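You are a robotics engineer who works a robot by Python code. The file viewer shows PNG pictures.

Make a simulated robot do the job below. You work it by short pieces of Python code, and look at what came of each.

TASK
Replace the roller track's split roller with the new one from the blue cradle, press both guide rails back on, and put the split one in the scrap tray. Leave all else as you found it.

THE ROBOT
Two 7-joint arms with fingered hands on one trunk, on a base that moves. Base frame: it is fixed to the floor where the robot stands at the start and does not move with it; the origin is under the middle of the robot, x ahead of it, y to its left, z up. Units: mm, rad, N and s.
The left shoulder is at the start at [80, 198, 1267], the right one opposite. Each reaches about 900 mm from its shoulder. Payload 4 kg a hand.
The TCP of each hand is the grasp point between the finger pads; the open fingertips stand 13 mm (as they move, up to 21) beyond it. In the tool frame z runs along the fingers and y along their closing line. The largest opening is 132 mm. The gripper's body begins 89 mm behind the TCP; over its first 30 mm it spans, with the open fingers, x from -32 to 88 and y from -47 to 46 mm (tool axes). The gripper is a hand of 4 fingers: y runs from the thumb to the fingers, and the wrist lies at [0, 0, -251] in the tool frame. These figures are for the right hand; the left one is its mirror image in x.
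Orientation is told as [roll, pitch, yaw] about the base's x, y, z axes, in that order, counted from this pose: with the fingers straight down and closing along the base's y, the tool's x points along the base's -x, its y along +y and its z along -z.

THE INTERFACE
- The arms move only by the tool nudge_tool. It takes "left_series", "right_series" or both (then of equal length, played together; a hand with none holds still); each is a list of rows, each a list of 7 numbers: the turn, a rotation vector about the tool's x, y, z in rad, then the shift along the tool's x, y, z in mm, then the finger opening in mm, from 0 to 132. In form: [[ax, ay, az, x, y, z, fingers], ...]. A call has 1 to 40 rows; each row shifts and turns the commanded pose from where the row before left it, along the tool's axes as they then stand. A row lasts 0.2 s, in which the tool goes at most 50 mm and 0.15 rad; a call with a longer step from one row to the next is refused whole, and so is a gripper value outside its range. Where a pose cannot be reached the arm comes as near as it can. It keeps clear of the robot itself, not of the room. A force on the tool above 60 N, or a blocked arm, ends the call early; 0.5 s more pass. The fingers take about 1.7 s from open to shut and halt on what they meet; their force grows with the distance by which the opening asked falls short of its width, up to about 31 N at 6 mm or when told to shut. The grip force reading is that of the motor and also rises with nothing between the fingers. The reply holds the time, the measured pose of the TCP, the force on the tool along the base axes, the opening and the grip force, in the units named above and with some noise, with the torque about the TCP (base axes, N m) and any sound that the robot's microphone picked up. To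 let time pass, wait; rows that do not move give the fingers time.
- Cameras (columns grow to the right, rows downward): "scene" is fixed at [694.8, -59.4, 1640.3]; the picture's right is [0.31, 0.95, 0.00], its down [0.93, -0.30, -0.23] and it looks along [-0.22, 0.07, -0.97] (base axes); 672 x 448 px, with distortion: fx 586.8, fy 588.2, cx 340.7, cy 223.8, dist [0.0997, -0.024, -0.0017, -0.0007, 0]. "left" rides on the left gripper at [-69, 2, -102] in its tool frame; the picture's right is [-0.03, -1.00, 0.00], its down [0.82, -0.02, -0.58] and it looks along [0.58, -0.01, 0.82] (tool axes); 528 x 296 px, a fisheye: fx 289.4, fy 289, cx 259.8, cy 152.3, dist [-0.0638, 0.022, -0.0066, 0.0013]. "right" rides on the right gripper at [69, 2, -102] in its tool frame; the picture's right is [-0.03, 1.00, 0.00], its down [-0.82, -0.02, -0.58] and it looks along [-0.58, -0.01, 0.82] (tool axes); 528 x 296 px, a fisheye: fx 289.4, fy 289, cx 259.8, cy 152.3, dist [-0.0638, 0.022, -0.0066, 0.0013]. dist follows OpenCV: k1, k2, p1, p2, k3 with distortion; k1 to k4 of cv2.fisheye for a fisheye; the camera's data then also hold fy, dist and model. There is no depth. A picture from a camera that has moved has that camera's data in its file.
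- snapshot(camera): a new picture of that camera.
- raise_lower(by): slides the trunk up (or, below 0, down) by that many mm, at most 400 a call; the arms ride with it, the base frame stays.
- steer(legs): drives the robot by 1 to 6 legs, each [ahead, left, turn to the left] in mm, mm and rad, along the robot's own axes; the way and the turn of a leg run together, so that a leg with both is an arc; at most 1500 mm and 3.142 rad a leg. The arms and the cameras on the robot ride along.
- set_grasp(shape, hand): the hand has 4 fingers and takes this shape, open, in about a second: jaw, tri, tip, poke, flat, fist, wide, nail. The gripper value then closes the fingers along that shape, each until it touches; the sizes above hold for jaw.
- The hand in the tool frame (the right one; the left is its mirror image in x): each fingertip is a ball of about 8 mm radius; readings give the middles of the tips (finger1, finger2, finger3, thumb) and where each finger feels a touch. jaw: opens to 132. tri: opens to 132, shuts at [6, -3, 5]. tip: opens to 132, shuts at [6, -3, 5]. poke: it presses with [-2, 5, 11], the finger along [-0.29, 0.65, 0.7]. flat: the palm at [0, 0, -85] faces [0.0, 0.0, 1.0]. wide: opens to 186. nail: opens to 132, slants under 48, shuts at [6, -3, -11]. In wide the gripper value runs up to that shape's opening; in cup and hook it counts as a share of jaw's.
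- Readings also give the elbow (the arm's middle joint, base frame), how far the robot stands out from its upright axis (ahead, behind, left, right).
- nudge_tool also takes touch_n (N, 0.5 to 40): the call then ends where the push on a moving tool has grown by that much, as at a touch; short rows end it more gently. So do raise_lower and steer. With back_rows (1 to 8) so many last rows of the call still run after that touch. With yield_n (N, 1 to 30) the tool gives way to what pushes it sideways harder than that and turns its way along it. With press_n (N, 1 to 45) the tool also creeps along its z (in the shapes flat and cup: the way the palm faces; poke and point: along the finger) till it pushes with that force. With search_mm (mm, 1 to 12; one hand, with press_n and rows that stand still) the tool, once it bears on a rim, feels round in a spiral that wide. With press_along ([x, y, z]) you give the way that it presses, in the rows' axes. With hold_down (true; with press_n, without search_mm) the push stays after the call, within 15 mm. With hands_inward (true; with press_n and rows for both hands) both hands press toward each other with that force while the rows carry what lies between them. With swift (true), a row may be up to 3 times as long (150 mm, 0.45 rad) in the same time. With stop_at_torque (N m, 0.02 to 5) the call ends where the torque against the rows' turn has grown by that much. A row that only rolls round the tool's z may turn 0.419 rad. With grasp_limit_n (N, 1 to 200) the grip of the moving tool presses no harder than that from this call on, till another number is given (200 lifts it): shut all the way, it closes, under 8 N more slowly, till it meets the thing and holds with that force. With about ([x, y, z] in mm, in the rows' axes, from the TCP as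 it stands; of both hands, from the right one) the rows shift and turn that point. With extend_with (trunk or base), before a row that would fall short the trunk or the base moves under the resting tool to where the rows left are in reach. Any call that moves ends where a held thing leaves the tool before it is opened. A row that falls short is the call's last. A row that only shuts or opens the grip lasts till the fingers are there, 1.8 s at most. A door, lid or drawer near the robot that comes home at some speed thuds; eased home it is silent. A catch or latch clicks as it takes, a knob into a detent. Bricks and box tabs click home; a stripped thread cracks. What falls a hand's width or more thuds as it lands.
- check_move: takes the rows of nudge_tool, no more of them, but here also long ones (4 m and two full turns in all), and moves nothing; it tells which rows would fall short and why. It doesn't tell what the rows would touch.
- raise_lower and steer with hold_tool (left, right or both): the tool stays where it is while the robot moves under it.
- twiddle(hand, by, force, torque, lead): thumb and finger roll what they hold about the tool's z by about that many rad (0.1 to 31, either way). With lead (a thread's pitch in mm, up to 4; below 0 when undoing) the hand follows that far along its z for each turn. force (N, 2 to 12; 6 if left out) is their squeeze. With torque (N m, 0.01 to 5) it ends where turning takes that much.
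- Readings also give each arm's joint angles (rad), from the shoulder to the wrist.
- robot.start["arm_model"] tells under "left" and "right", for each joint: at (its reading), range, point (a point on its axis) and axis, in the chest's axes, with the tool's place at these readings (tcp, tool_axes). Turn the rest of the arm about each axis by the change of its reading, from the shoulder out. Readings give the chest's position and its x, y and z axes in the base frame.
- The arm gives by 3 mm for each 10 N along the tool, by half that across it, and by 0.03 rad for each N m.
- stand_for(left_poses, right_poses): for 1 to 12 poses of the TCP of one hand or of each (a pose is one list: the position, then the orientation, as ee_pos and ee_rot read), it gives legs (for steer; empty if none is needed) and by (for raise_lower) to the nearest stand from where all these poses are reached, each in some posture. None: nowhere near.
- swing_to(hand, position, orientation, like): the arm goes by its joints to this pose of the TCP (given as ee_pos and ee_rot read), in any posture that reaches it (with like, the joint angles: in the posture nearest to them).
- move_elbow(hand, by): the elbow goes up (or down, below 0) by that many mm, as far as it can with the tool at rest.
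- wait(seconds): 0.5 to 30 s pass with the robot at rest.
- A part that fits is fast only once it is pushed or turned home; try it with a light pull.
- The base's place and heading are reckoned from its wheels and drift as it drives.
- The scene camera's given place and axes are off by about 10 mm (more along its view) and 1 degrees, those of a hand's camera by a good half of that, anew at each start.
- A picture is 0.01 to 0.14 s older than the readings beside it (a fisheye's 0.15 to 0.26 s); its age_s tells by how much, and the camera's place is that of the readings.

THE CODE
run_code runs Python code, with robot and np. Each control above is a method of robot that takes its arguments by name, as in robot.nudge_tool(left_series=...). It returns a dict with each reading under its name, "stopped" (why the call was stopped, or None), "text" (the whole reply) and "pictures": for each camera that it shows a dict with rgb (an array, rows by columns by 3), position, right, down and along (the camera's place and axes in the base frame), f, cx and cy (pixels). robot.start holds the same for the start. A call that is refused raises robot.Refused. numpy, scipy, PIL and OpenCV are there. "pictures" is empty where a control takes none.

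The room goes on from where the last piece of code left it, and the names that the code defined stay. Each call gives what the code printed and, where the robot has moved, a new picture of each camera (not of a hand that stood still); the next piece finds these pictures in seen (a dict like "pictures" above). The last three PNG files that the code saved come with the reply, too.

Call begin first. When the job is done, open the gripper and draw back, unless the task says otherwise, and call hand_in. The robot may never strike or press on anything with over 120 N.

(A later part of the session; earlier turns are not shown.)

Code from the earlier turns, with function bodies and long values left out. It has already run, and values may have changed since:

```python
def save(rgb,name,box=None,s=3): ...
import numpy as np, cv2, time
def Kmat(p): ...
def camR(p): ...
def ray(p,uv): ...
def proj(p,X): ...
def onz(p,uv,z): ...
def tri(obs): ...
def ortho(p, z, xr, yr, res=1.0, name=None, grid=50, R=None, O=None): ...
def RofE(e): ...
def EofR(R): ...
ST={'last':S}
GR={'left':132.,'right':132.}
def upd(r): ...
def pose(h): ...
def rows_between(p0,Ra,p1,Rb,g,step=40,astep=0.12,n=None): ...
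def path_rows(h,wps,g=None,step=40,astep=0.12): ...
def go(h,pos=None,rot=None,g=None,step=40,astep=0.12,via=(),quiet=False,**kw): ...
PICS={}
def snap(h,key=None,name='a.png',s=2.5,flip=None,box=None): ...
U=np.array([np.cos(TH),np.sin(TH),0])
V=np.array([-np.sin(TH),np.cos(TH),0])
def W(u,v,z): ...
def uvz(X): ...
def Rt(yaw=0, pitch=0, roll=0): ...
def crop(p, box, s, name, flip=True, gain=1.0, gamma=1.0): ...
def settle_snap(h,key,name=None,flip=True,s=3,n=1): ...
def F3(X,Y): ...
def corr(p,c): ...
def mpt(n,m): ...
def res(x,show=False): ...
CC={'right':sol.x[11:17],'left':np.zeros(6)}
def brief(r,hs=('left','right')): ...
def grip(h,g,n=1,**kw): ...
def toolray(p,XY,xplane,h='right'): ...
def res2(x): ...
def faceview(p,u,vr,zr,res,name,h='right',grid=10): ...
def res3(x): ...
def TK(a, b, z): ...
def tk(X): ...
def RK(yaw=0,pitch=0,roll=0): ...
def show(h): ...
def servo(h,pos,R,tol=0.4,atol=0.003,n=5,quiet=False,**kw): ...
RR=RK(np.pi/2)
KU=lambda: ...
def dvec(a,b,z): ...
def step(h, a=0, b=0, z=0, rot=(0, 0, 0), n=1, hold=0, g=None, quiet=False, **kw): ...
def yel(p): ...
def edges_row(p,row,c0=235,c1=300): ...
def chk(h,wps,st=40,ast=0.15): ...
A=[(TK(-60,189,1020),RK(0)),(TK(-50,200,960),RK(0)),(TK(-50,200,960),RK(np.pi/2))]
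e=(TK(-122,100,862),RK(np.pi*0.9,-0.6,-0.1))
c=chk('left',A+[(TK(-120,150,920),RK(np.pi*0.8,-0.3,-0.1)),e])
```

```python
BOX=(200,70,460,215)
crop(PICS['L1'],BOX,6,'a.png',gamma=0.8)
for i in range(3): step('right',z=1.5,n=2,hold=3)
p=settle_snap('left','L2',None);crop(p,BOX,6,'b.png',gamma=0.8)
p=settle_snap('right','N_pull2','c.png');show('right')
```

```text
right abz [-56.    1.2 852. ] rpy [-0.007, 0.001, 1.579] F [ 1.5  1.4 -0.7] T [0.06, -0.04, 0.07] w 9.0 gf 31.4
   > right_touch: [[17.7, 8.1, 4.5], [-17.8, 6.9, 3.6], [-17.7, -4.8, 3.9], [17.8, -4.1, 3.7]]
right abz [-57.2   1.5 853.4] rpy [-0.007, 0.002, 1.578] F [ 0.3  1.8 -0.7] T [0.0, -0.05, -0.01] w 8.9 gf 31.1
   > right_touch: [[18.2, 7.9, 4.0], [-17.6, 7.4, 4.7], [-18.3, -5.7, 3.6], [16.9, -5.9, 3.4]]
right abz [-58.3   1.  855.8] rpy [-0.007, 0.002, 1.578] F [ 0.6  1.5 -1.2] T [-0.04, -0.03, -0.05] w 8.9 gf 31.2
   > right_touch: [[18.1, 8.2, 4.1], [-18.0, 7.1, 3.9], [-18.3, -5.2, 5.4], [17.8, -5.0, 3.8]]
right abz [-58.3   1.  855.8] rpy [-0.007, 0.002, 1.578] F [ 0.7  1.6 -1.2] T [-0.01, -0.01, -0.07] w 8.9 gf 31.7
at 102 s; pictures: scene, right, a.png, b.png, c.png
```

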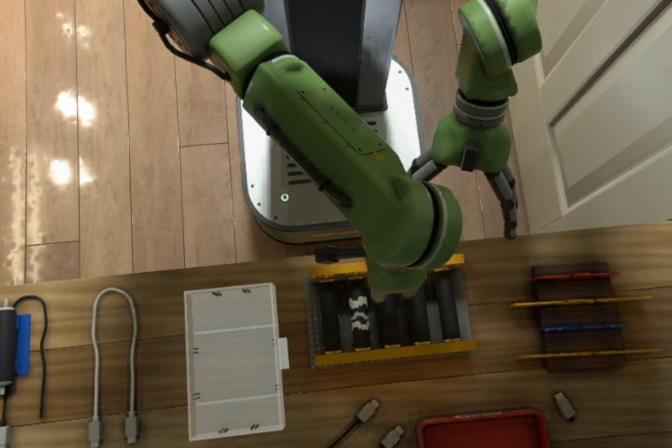

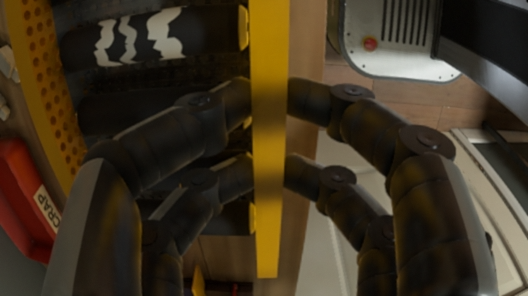

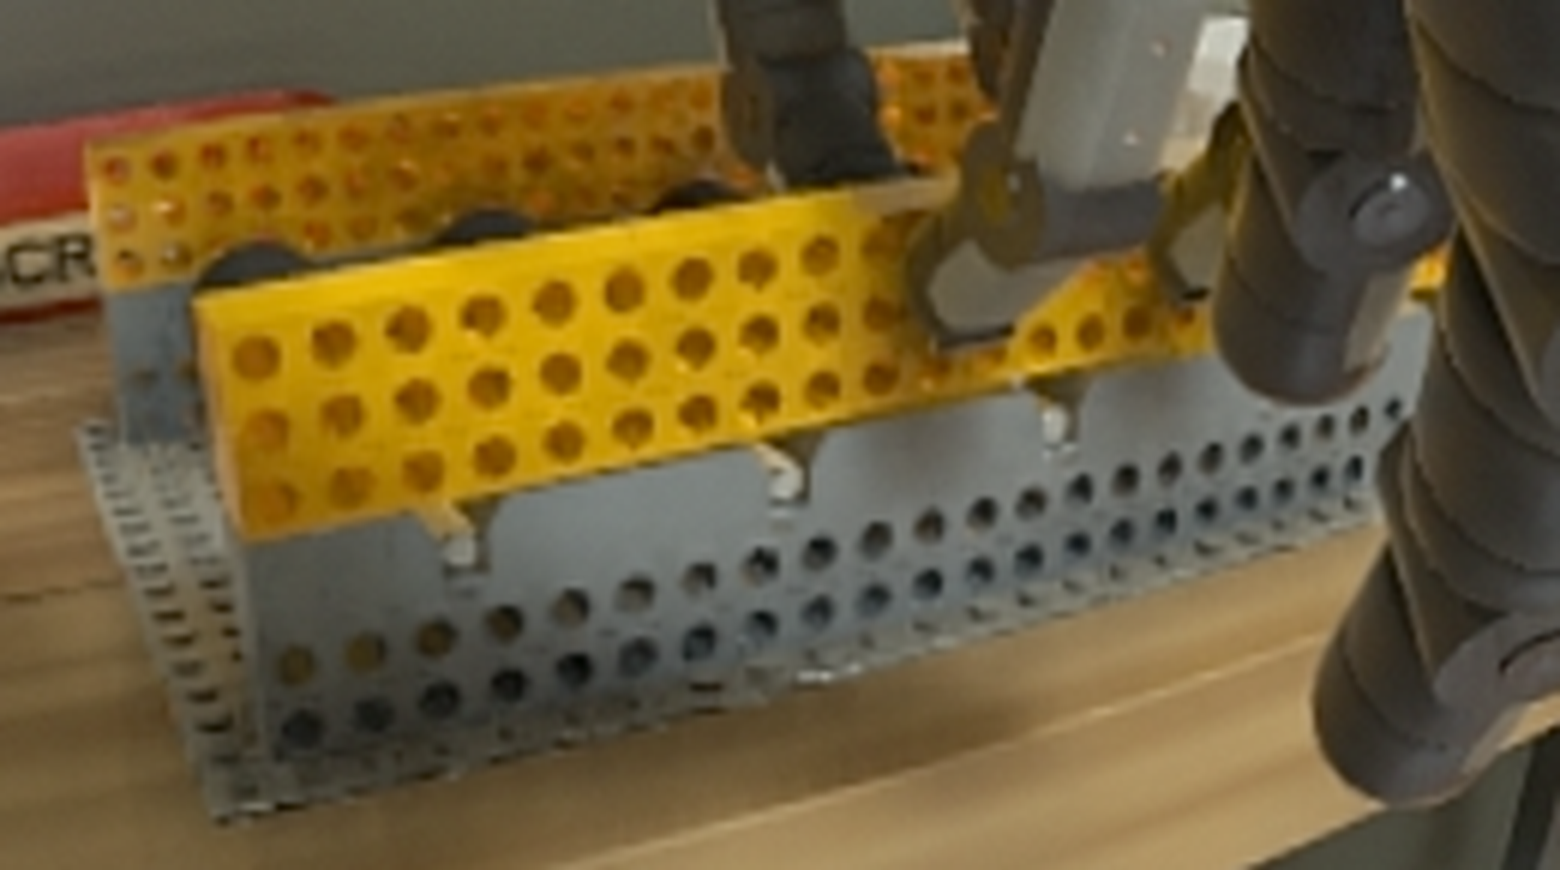

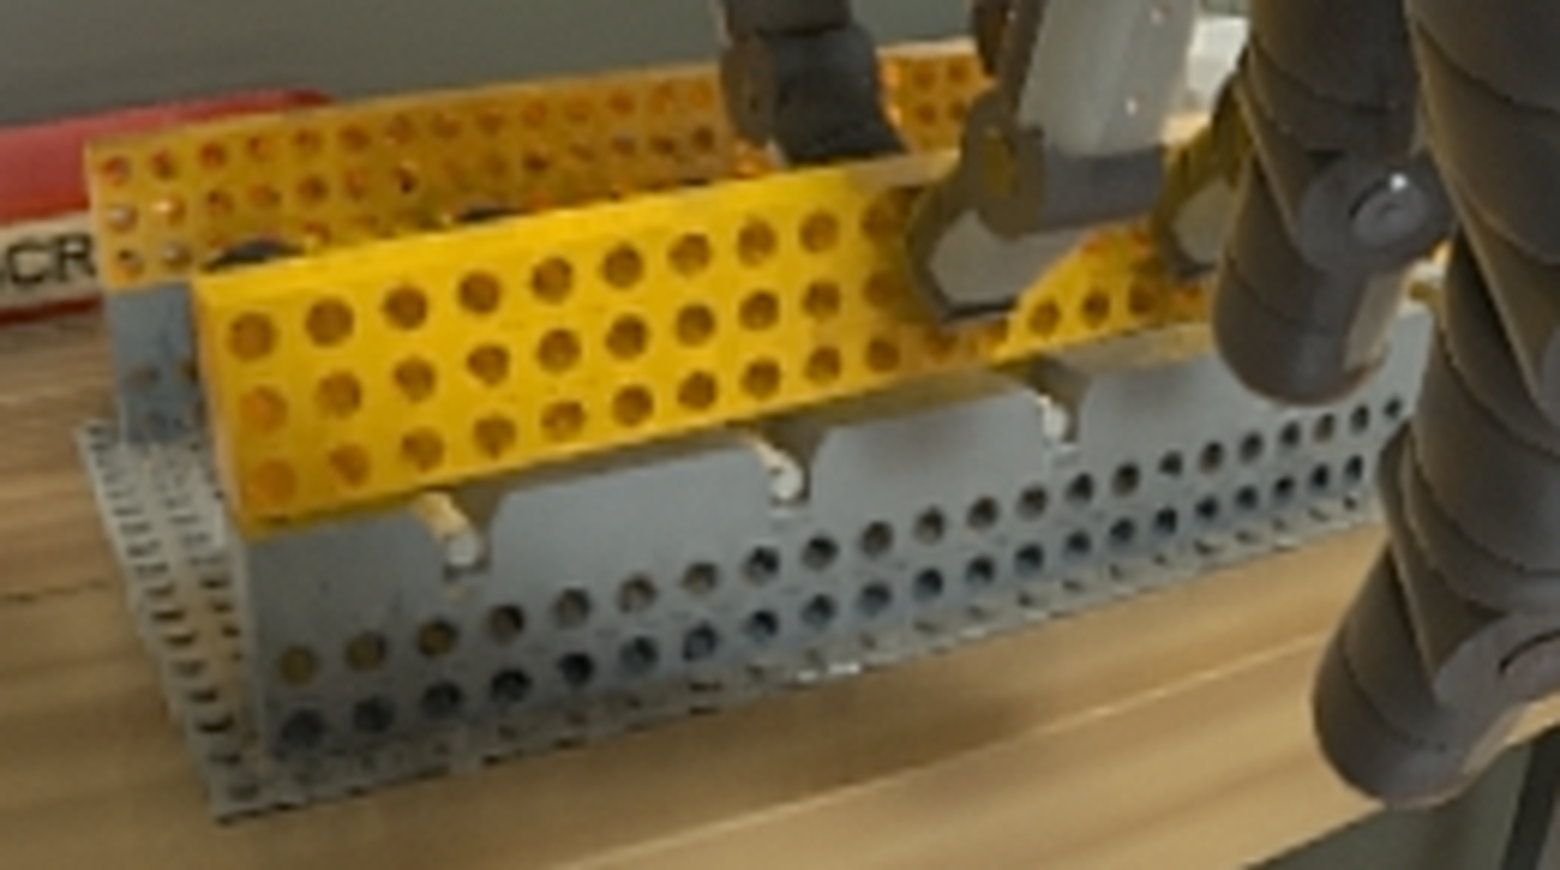

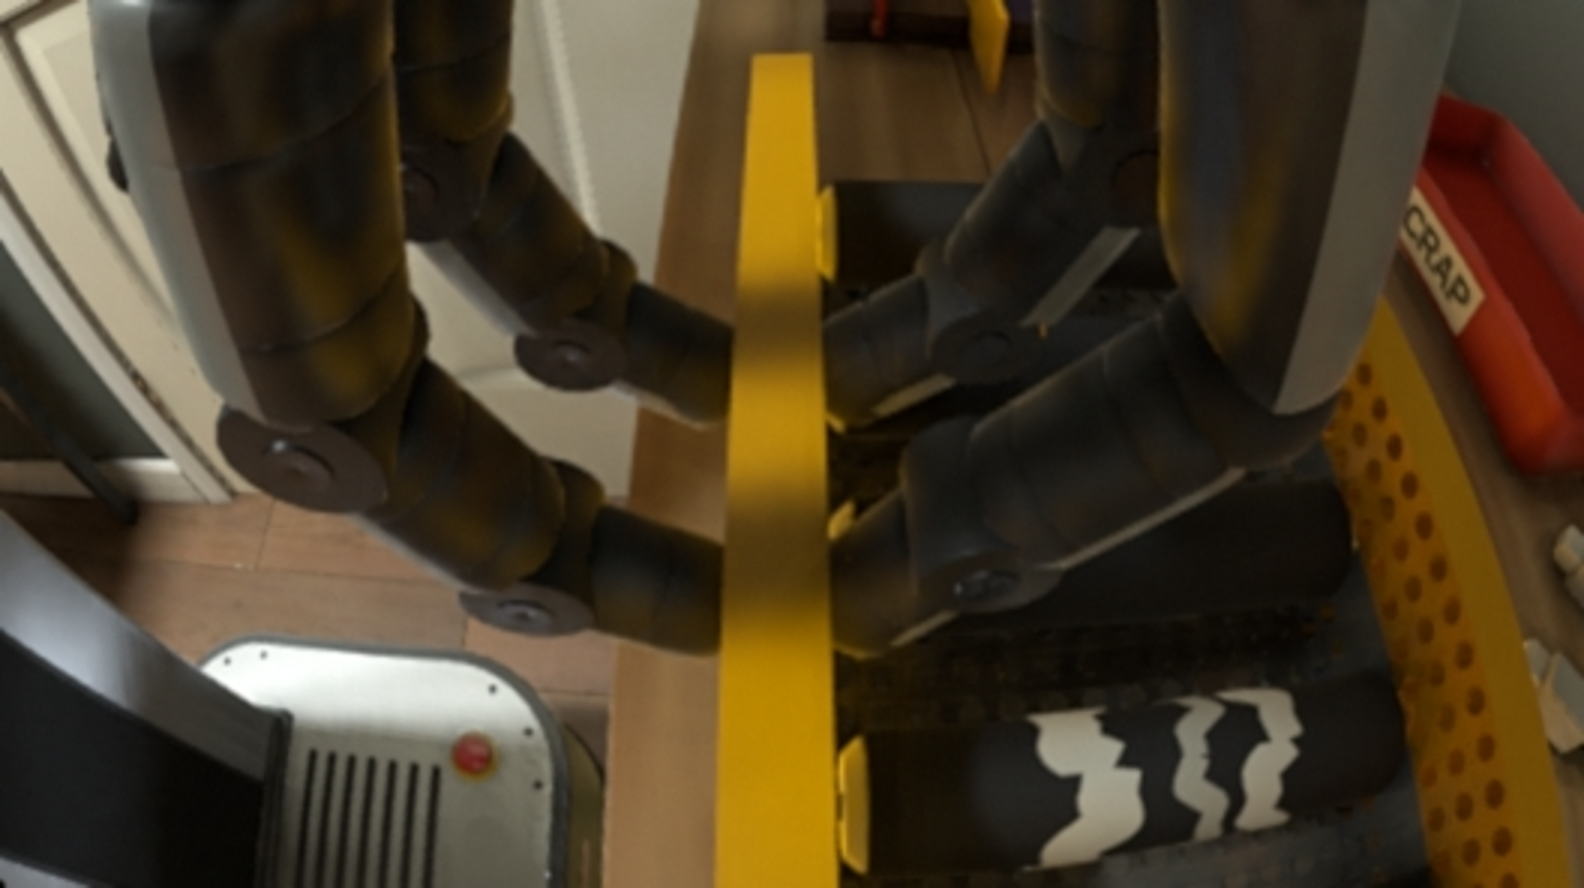

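```python
step('right',a=1,z=2,n=2,hold=3)
for i in range(2): step('right',z=2,n=2,hold=3)
p=settle_snap('left','L3',None);crop(p,BOX,6,'a.png',gamma=0.8)
r=step('right',z=12,n=8,hold=3,touch_n=6)
p=settle_snap('left','L4',None);crop(p,BOX,6,'b.png',gamma=0.8)
p=settle_snap('right','N_pull3','c.png');show('right')
```

```text
right abz [-55.6   0.7 857.7] rpy [-0.007, 0.002, 1.579] F [-0.2  1.6 -0.4] T [0.01, 0.02, 0.02] w 8.9 gf 30.4
   > right_touch: [[18.7, 7.8, 3.8], [-17.4, 7.0, 4.7], [-17.5, -5.2, 4.7], [17.8, -4.7, 4.0]]
right abz [-56.7   0.1 860. ] rpy [-0.007, 0.002, 1.578] F [-0.   0.1 -0.3] T [0.04, -0.0, 0.02] w 8.9 gf 30.8
   > right_touch: [[17.7, 7.2, 4.1], [-18.2, 6.8, 4.4], [-18.0, -4.3, 4.1], [18.2, -5.1, 4.3]]
right abz [-56.5  -0.5 863.4] rpy [-0.007, 0.002, 1.578] F [ 0.3  0.1 -0.2] T [0.01, 0.0, -0.02] w 8.9 gf 31.1
   > right_touch: [[17.6, 7.8, 4.9], [-17.9, 6.9, 3.9], [-18.2, -5.6, 4.9], [18.0, -5.0, 4.2]]
right abz [-55.6  -0.1 874.1] rpy [-0.007, 0.002, 1.578] F [-0.1 -0.3 -0.3] T [0.02, 0.02, 0.02] w 9.0 gf 30.8
   > right_touch: [[18.5, 8.0, 3.9], [-17.7, 7.0, 4.2], [-18.0, -5.4, 3.6], [17.9, -4.8, 3.7]]
right abz [-55.6  -0.1 874.1] rpy [-0.007, 0.002, 1.578] F [-0.4  0.1 -0. ] T [0.01, -0.02, 0.0] w 9.0 gf 31.0
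at 109 s; pictures: scene, right, a.png, b.png, c.png
```

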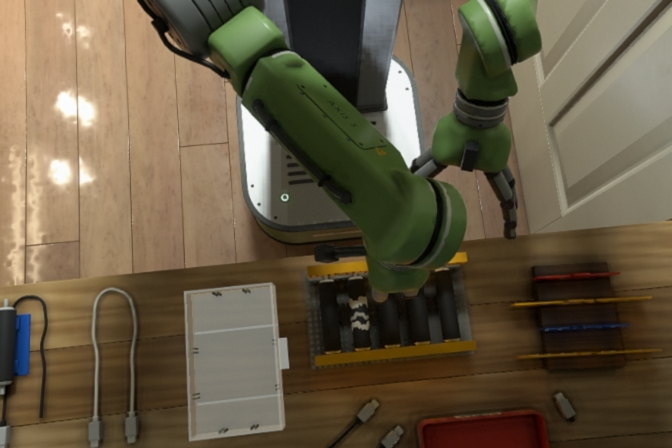

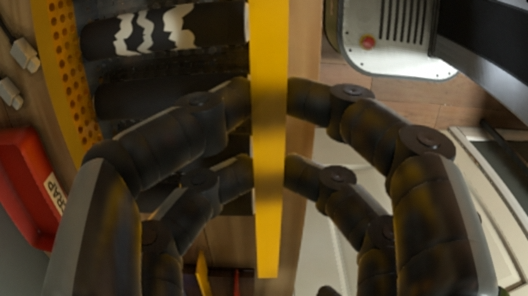

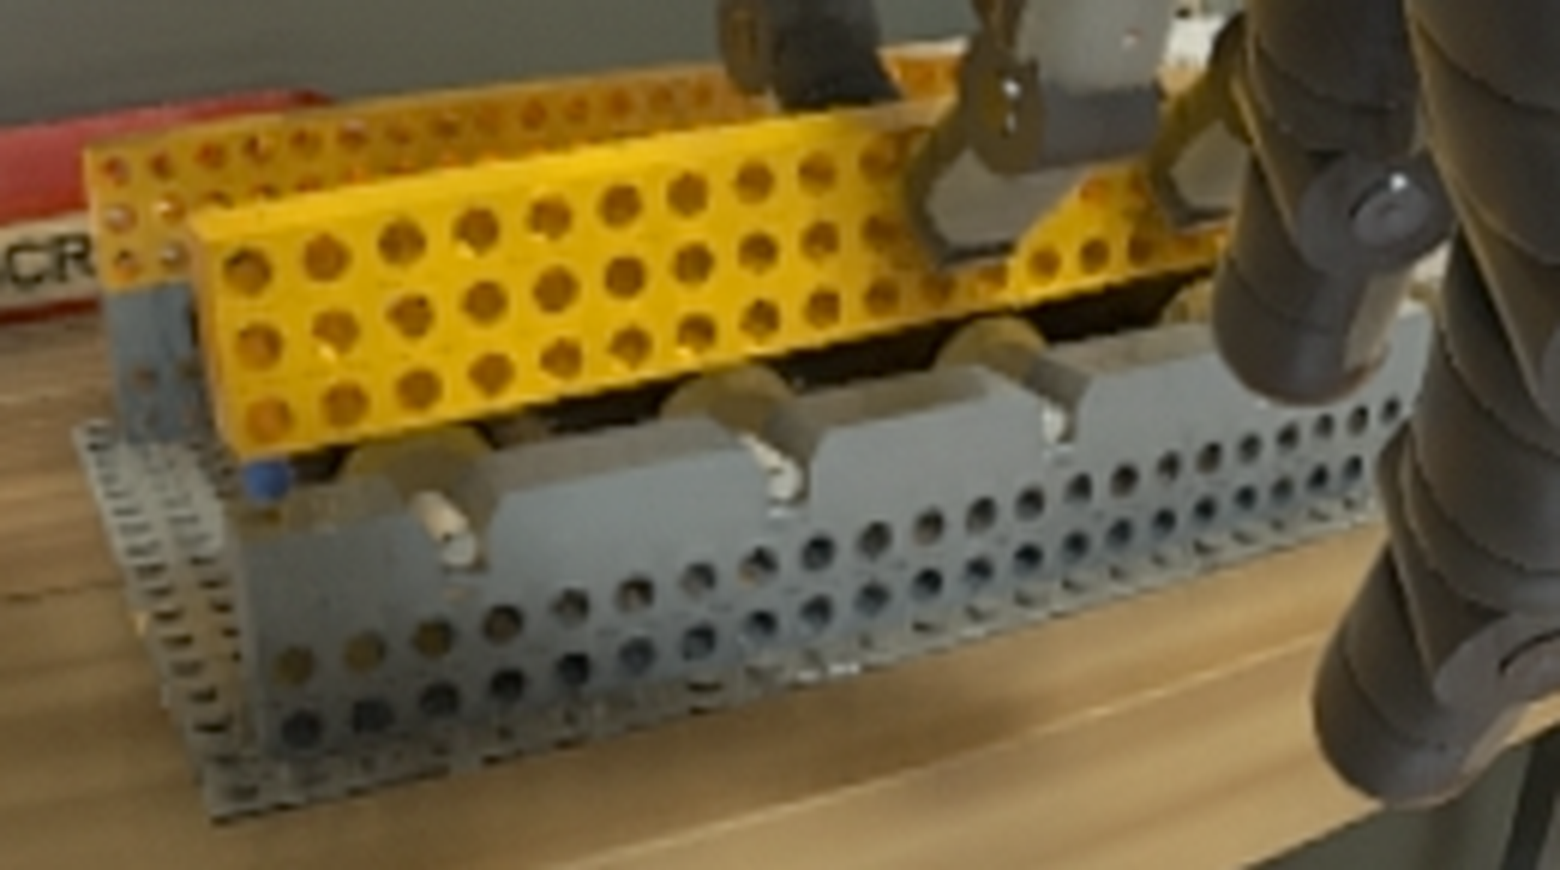

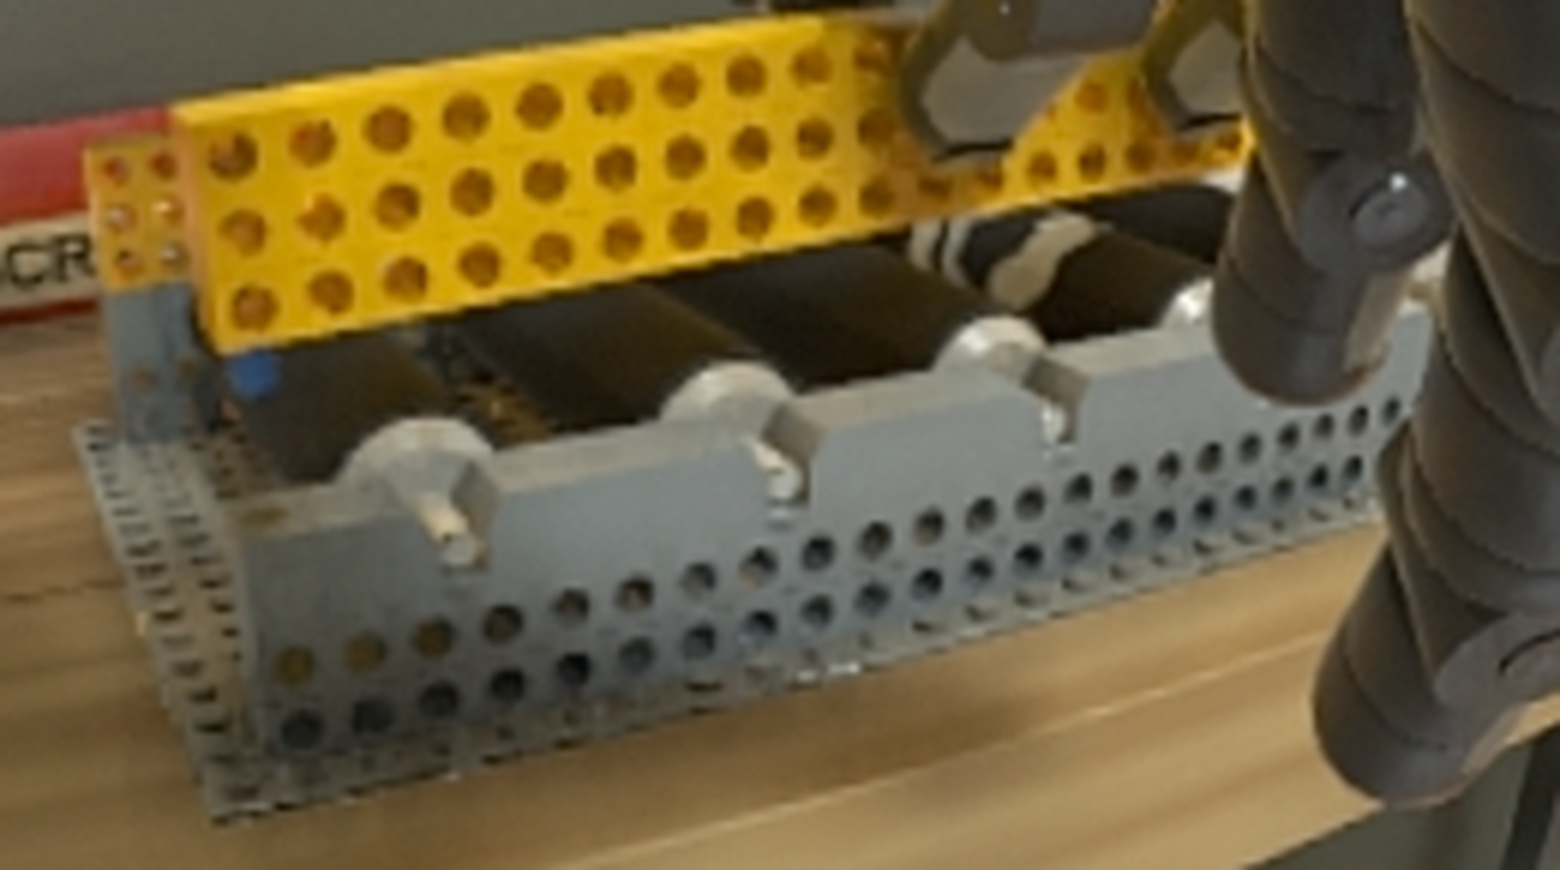

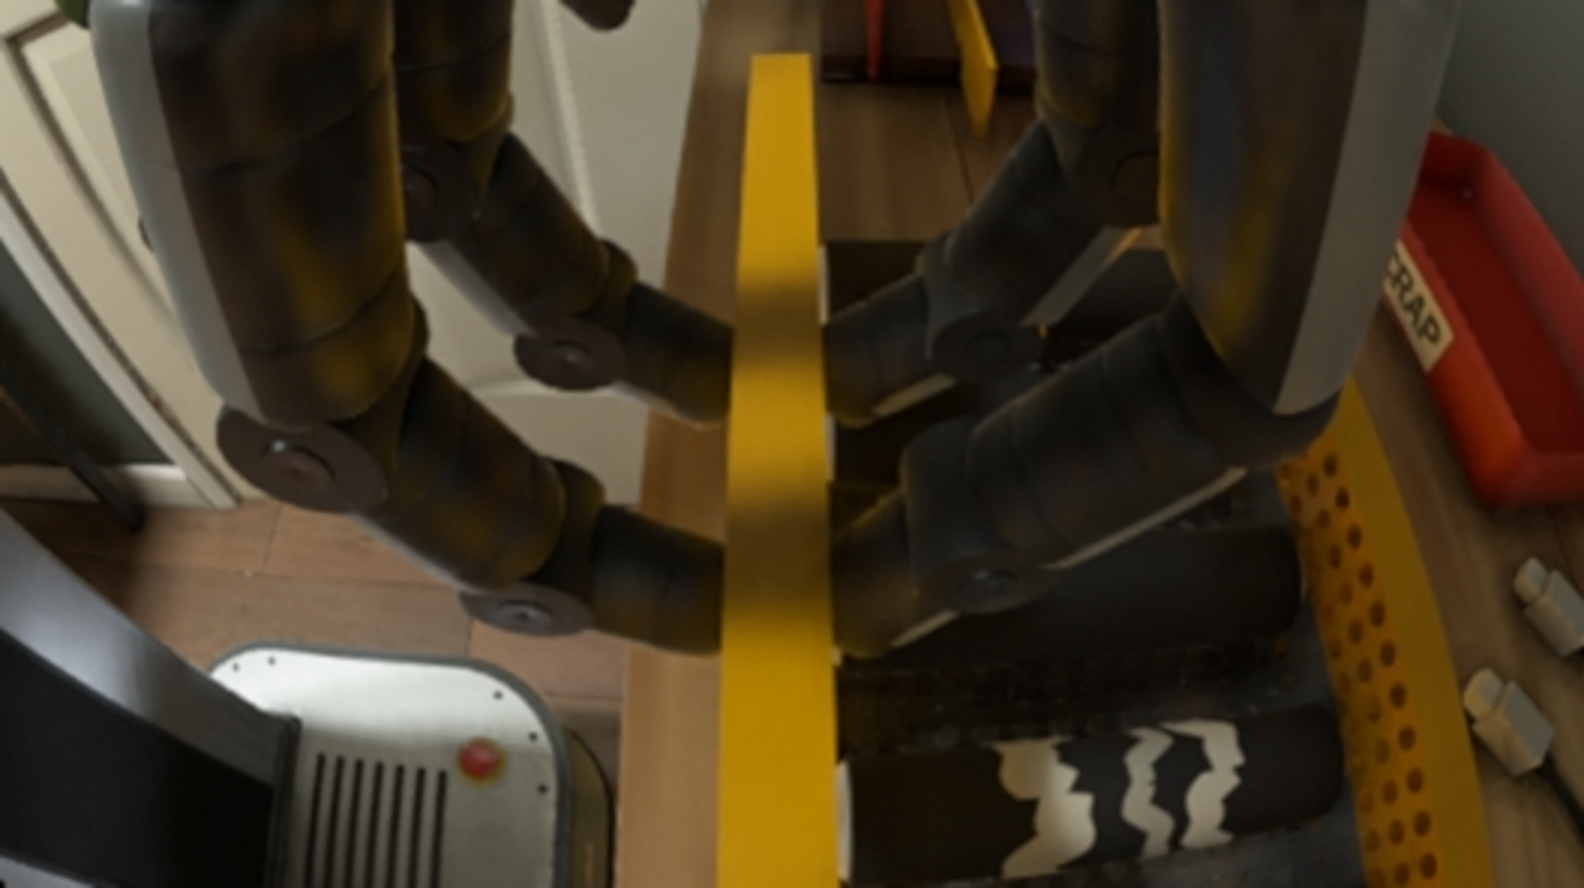

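```python
def T3(*obs):
    X,e=tri([(corr(PICS[k],CC[PICS[k].get('hand','right')]),F3(*xy)) for k,xy in obs]);return tk(X),[x.tolist() for x in e]
print('FLt',T3(('t_top',(1117,146)),('t_front',(1039,217)),('ym90',(424,115))))
print('FLb',T3(('t_top',(1091,236)),('t_front',(1032,307)),('ym90',(448,189))))
print('NLt',T3(('t_top',(1293,678)),('t_front',(1232,415)),('ym90',(871,84))))
print('NLb',T3(('t_top',(1217,733)),('t_front',(1195,558)),('ym90',(867,168))))
print('NRt',T3(('t_top',(1577,610)),('t_front',(1511,410))))
r=go('right',TK(-56,0,930),RR,step=15)
r=go('right',TK(-50,-215,930),RR,step=25)
p=settle_snap('right','box1','a.png')
```

```text
FLt (array([ 135.5, -153. ,  844.3]), [[0.0, -0.2], [0.0, 0.0], [0.1, 0.1]])
FLb (array([ 135.9, -153.4,  801.4]), [[-0.0, 0.0], [-0.0, 0.0], [-0.0, -0.0]])
NLt (array([ -50.5, -153.1,  845.5]), [[-1.0, -1.0], [0.8, 0.2], [0.4, -0.1]])
NLb (array([ -50.8, -153.6,  801.6]), [[-0.4, -1.2], [0.1, 0.7], [0.5, -0.3]])
NRt (array([ -47.3, -272.2,  843.6]), [[-0.7, 0.0], [0.6, -0.3]])
right abz [-55.8   0.2 930.1] rpy [0.001, 0.0, 1.567] F [ 0.2 -0.5 -0.2] T [0.01, 0.01, -0.01] w 9.0 gf 31.0
   > right_touch: [[18.1, 8.0, 3.6], [-18.2, 7.2, 4.2], [-17.6, -4.7, 3.5], [18.1, -4.5, 3.5]]
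right abz [ -50.2 -214.3  930.8] rpy [0.001, 0.005, 1.568] F [ 0.5 -0.1 -1. ] T [0.01, 0.03, 0.03] w 9.0 gf 30.7
   > right_touch: [[17.4, 8.0, 4.3], [-18.4, 6.7, 3.6], [-18.1, -5.1, 3.7], [17.7, -5.2, 4.0]]
at 114 s; pictures: scene, right, a.png
```

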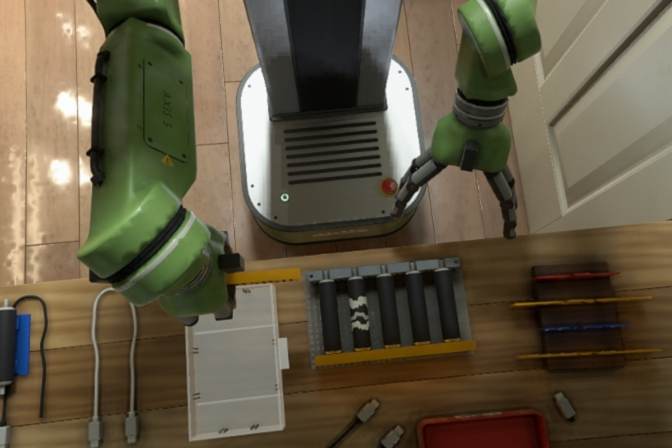

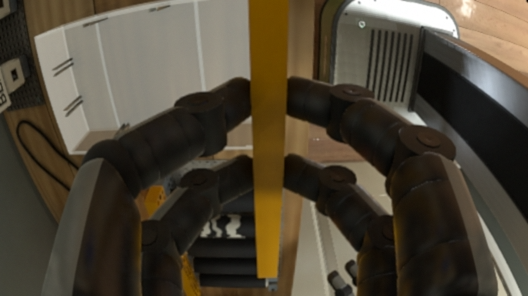

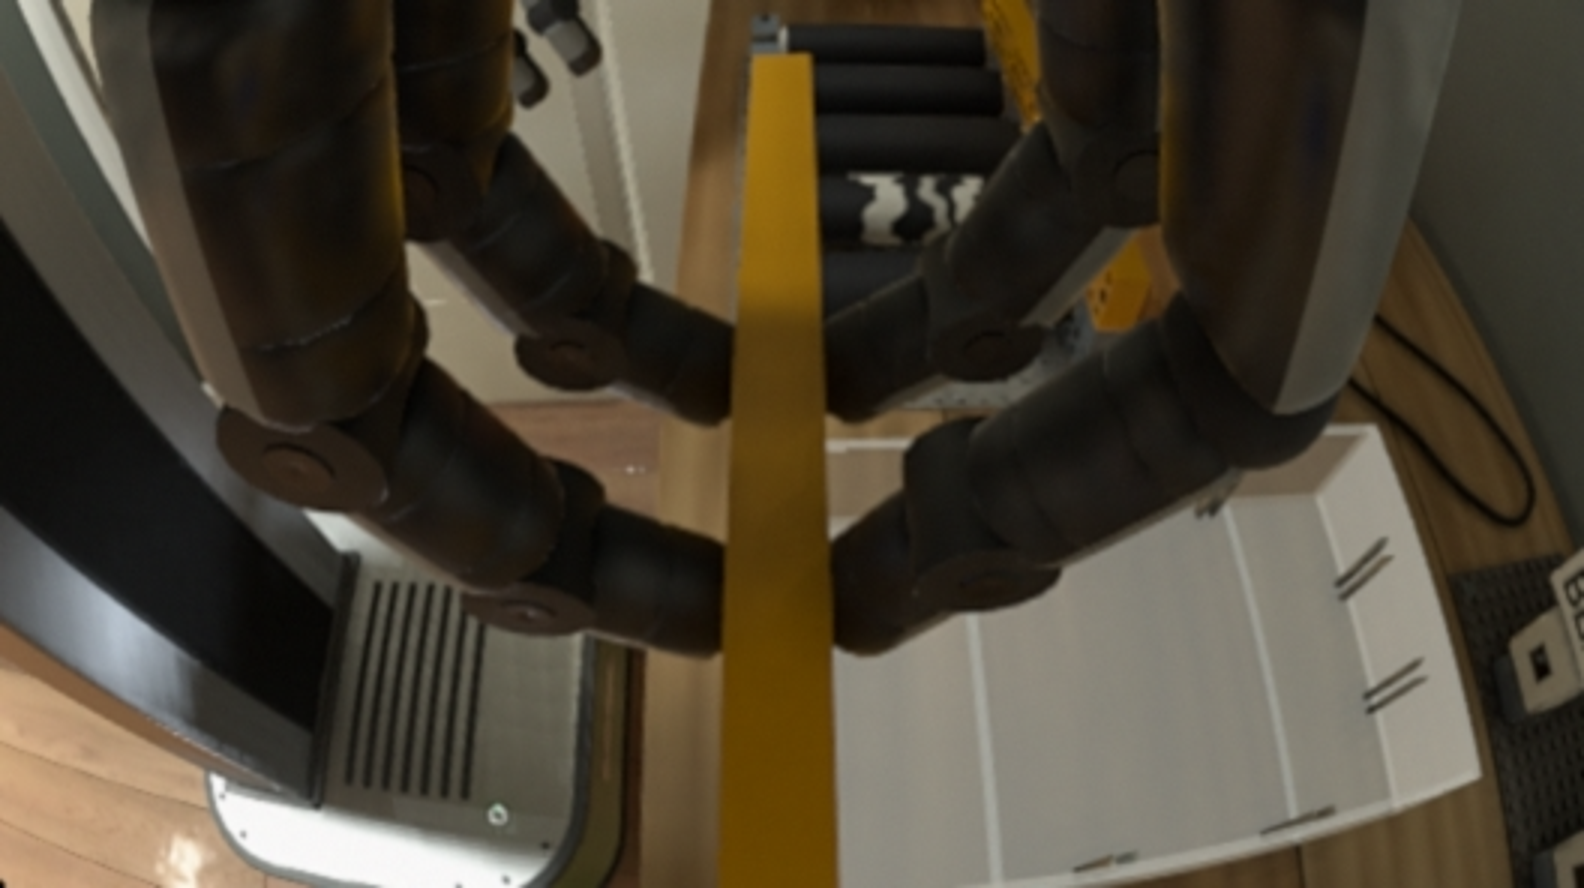

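```python
PB=-225
r=go('right',TK(-10,PB,885),RR,step=15)
servo('right',TK(-10,PB,876),RR,tol=1.0,atol=0.004,n=4)
r=step('right',z=-16,n=20,touch_n=2)
upd(robot.wait(seconds=0.5));show('right')
p=settle_snap('right','park1','a.png')
```

```text
right abz [ -10.1 -225.6  884.8] rpy [-0.002, -0.003, 1.567] F [ 1.  -0.3 -0.3] T [0.02, 0.01, -0.01] w 9.0 gf 30.9
   > right_touch: [[17.6, 8.0, 4.0], [-17.4, 6.2, 3.9], [-17.7, -4.2, 3.7], [18.3, -5.1, 4.3]]
servo 3 1.54 0.0037 right abz [ -11.3 -224.7  875.3] rpy [-0.002, 0.0, 1.574] F [ 0.  -0.2 -0.4] T [-0.03, 0.0, -0.04] w 9.0 gf 31.4
STOPPED: stopped in row 16 (right hand): the force on the tool changed by as much as was asked; the commanded pose now lies on the row's line, as far along as the tool got
right abz [ -10.3 -224.3  864. ] rpy [-0.005, -0.008, 1.572] F [-0.  -1.7  2.3] T [0.13, 0.01, -0.01] w 9.6 gf 30.7
   > right_touch: [[18.1, 7.9, 4.1], [-18.1, 7.4, 3.7], [-18.1, -4.8, 4.3], [17.5, -5.2, 4.1]]
   > stopped in row 16 (right hand): the force on the tool changed by as much as was asked; the commanded pose now lies on the row's line, as far along as the tool got
right abz [ -10.4 -224.4  863.9] rpy [-0.005, -0.008, 1.572] F [-0.1 -0.2  2.2] T [0.14, 0.02, -0.06] w 9.6 gf 30.6
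at 124 s; pictures: scene, right, a.png
```

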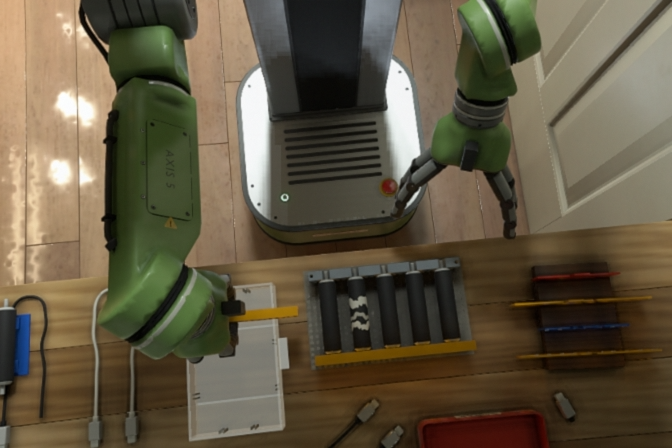

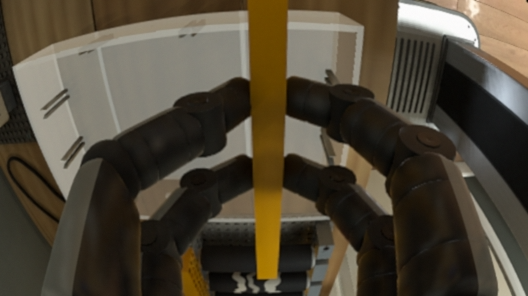

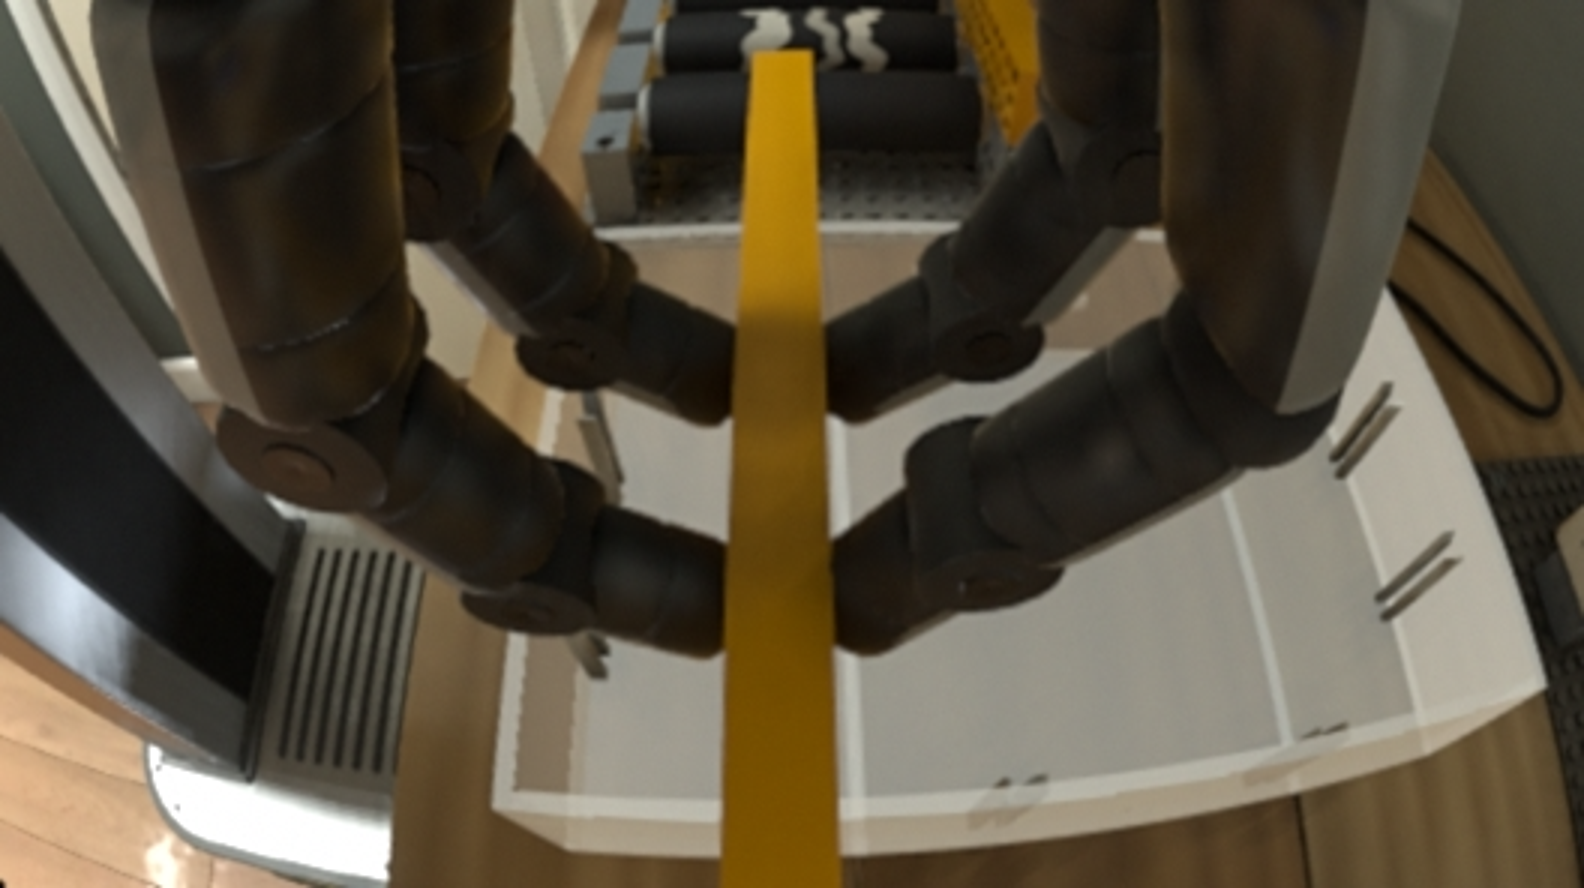

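```python
def open_slow(h,gs):
    r=upd(robot.nudge_tool(**{h+'_series':[[0,0,0,0,0,0,float(g)] for g in gs]}));GR[h]=gs[-1];brief(r,(h,));return r
open_slow('right',[6,9,13,13,17,17])
p=settle_snap('right','park1b','a.png')
open_slow('right',[22,30])
PARK_N=pose('right')
r=step('right',z=50,n=5)
p=settle_snap('right','park1c','b.png')
```

```text
right abz [  -9.9 -224.4  863.8] rpy [-0.005, -0.002, 1.571] F [-0.1 -0.3  0.9] T [-0.02, -0.0, 0.01] w 16.9 gf 0.1
right abz [  -9.8 -224.4  863.8] rpy [-0.005, -0.002, 1.573] F [ 0.1  0.1 -0.1] T [0.02, -0.03, 0.02] w 28.8 gf 0.0
right abz [ -11.2 -225.5  915.2] rpy [-0.005, -0.003, 1.571] F [ 0.5  0.  -0.6] T [0.01, 0.01, 0.01] w 29.3 gf 0.0
at 129 s; pictures: scene, right, a.png, b.png
```

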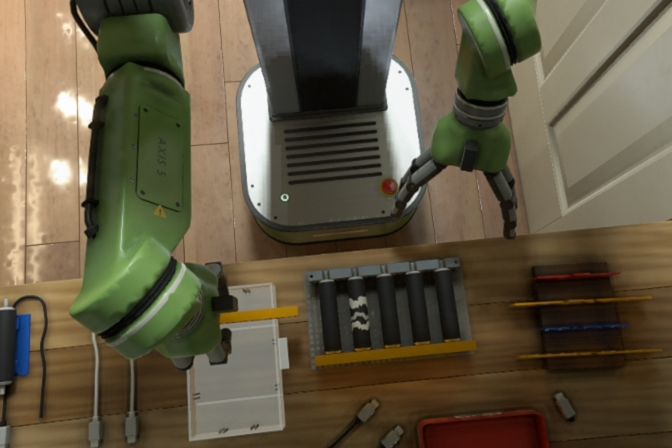

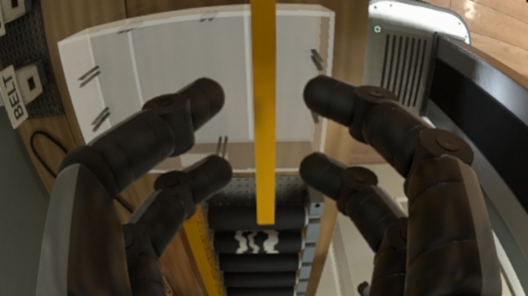

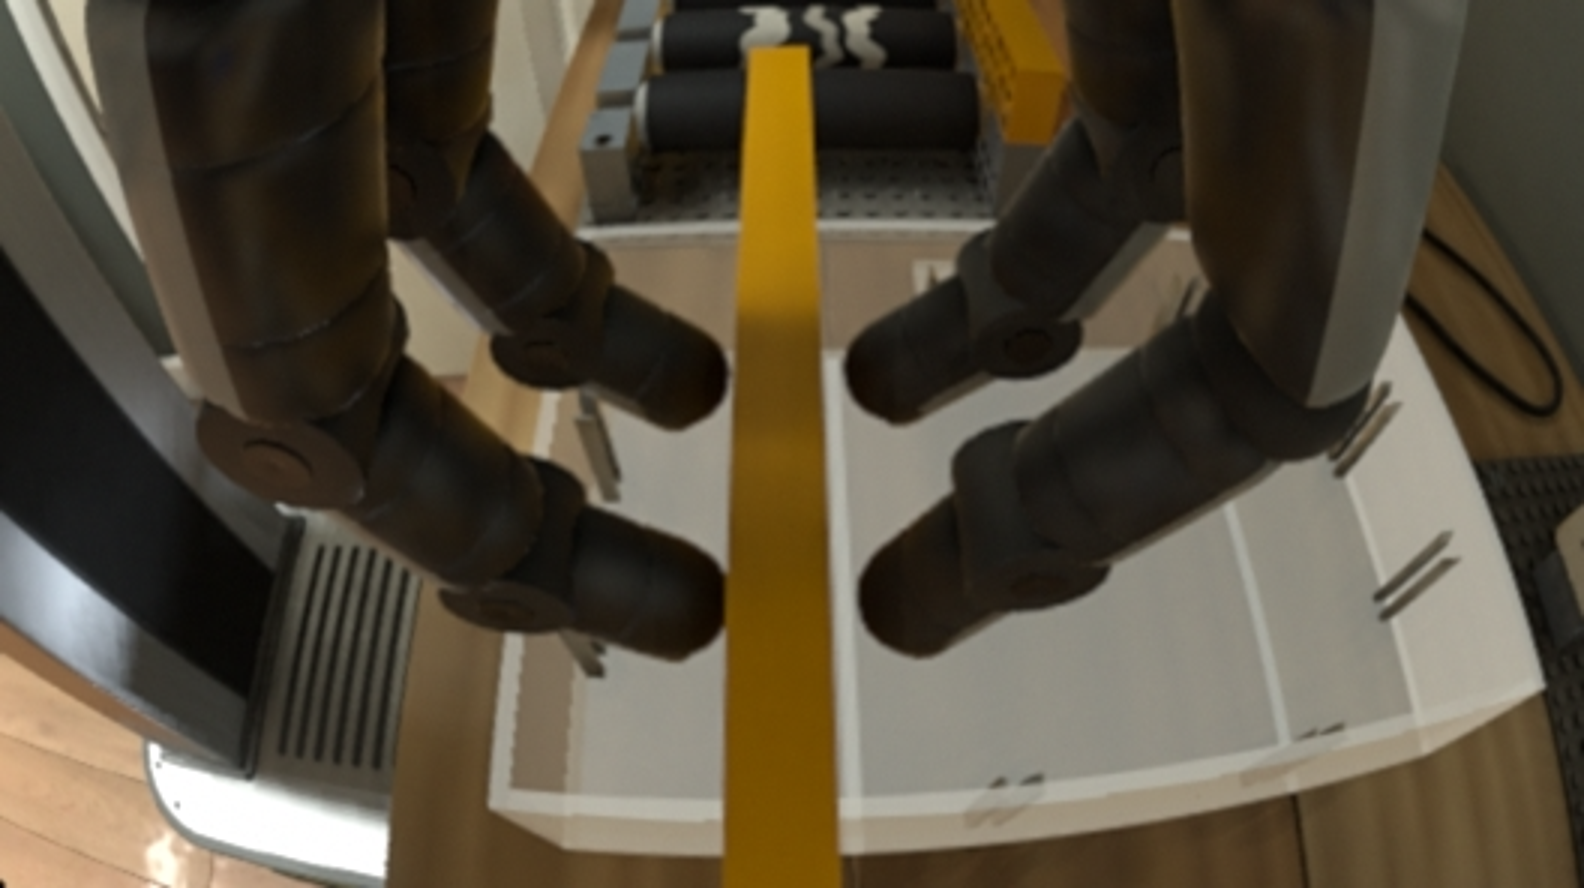

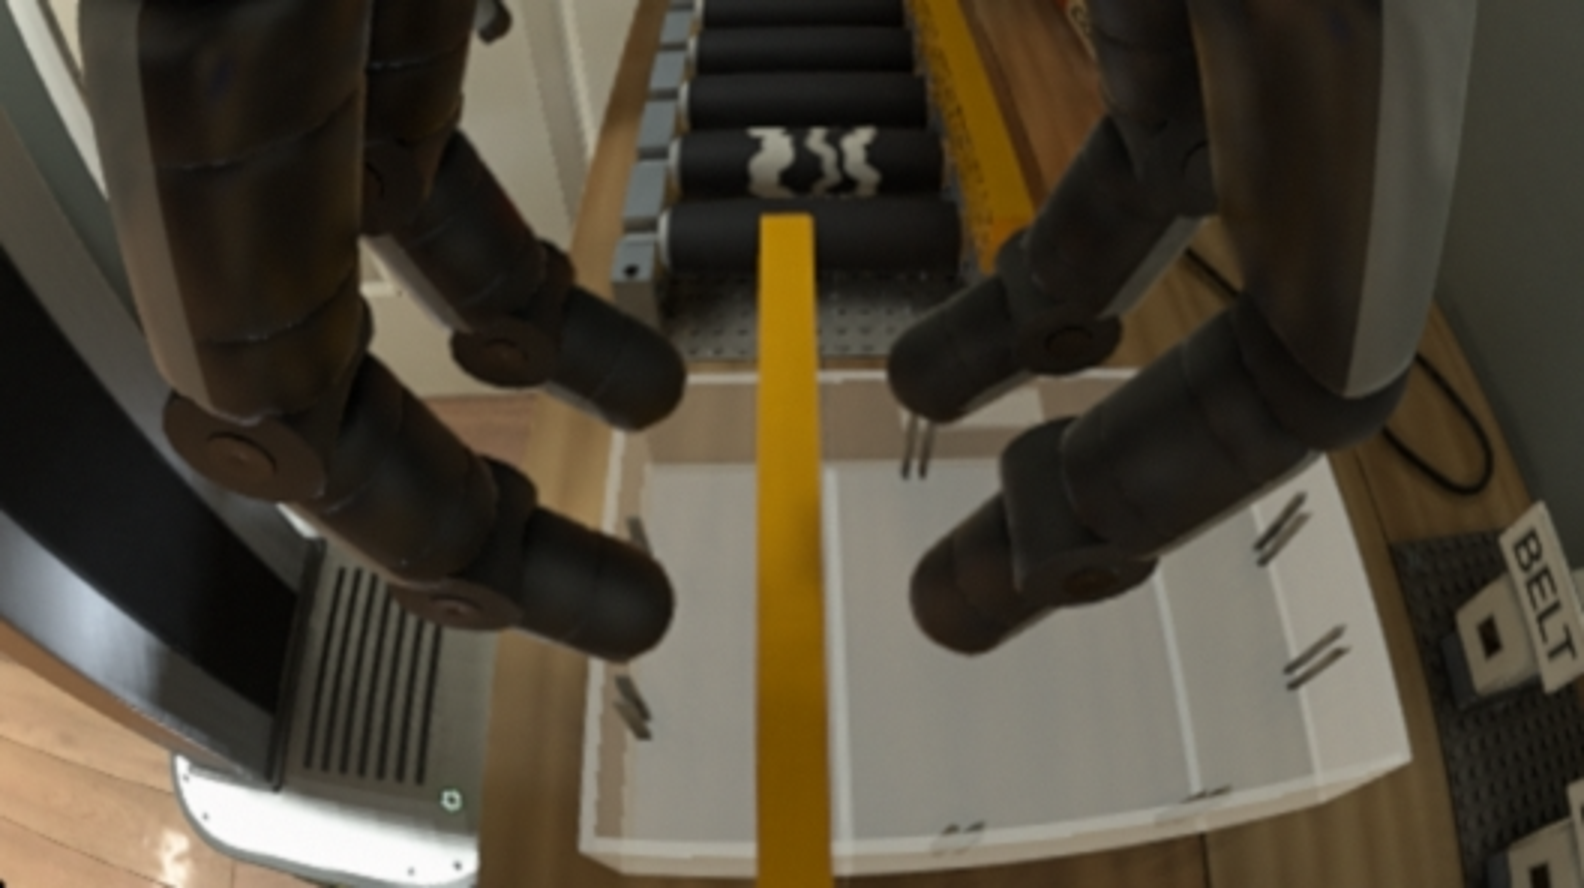

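```python
c=chk('right',[(TK(55.6,0,915),RR),(TK(55.6,0,846),RR)])
go('right',TK(55.6,0,910),RR,step=30)
go('right',TK(55.6,0,875),RR,step=10)
servo('right',TK(55.6,0,875),RR,tol=1,atol=0.004,n=4)
step('right',z=-29,n=8,touch_n=4)
servo('right',TK(55.6,0,846),RR,tol=0.9,atol=0.005,n=4)
p=settle_snap('right','F_pre','a.png')
```

```text
8 every row is in reach
right abz [ 56.1   0.2 909.5] rpy [0.006, 0.001, 1.571] F [-0.7 -0.5 -0.3] T [-0.02, 0.02, 0.0] w 29.3 gf 0.2
right abz [ 56.    1.2 876.2] rpy [0.0, -0.004, 1.572] F [-0.4 -0.1 -0.2] T [0.01, 0.01, 0.01] w 29.3 gf 0.0
servo 3 1.06 0.0102 right abz [ 55.6   0.3 876. ] rpy [0.002, -0.002, 1.561] F [ 0.2 -0.3 -0.2] T [-0.01, 0.02, -0.02] w 29.3 gf 0.0
right abz [ 55.5  -0.3 847.7] rpy [0.004, -0.002, 1.561] F [-0.7 -0.7  0.1] T [-0.0, 0.02, 0.01] w 29.3 gf 0.1
servo 3 0.92 0.003 right abz [ 54.7   0.2 846.2] rpy [-0.003, 0.0, 1.571] F [ 0.4 -0.2 -0.1] T [0.01, 0.02, -0.01] w 29.3 gf 0.0
at 143 s; pictures: scene, right, a.png
```

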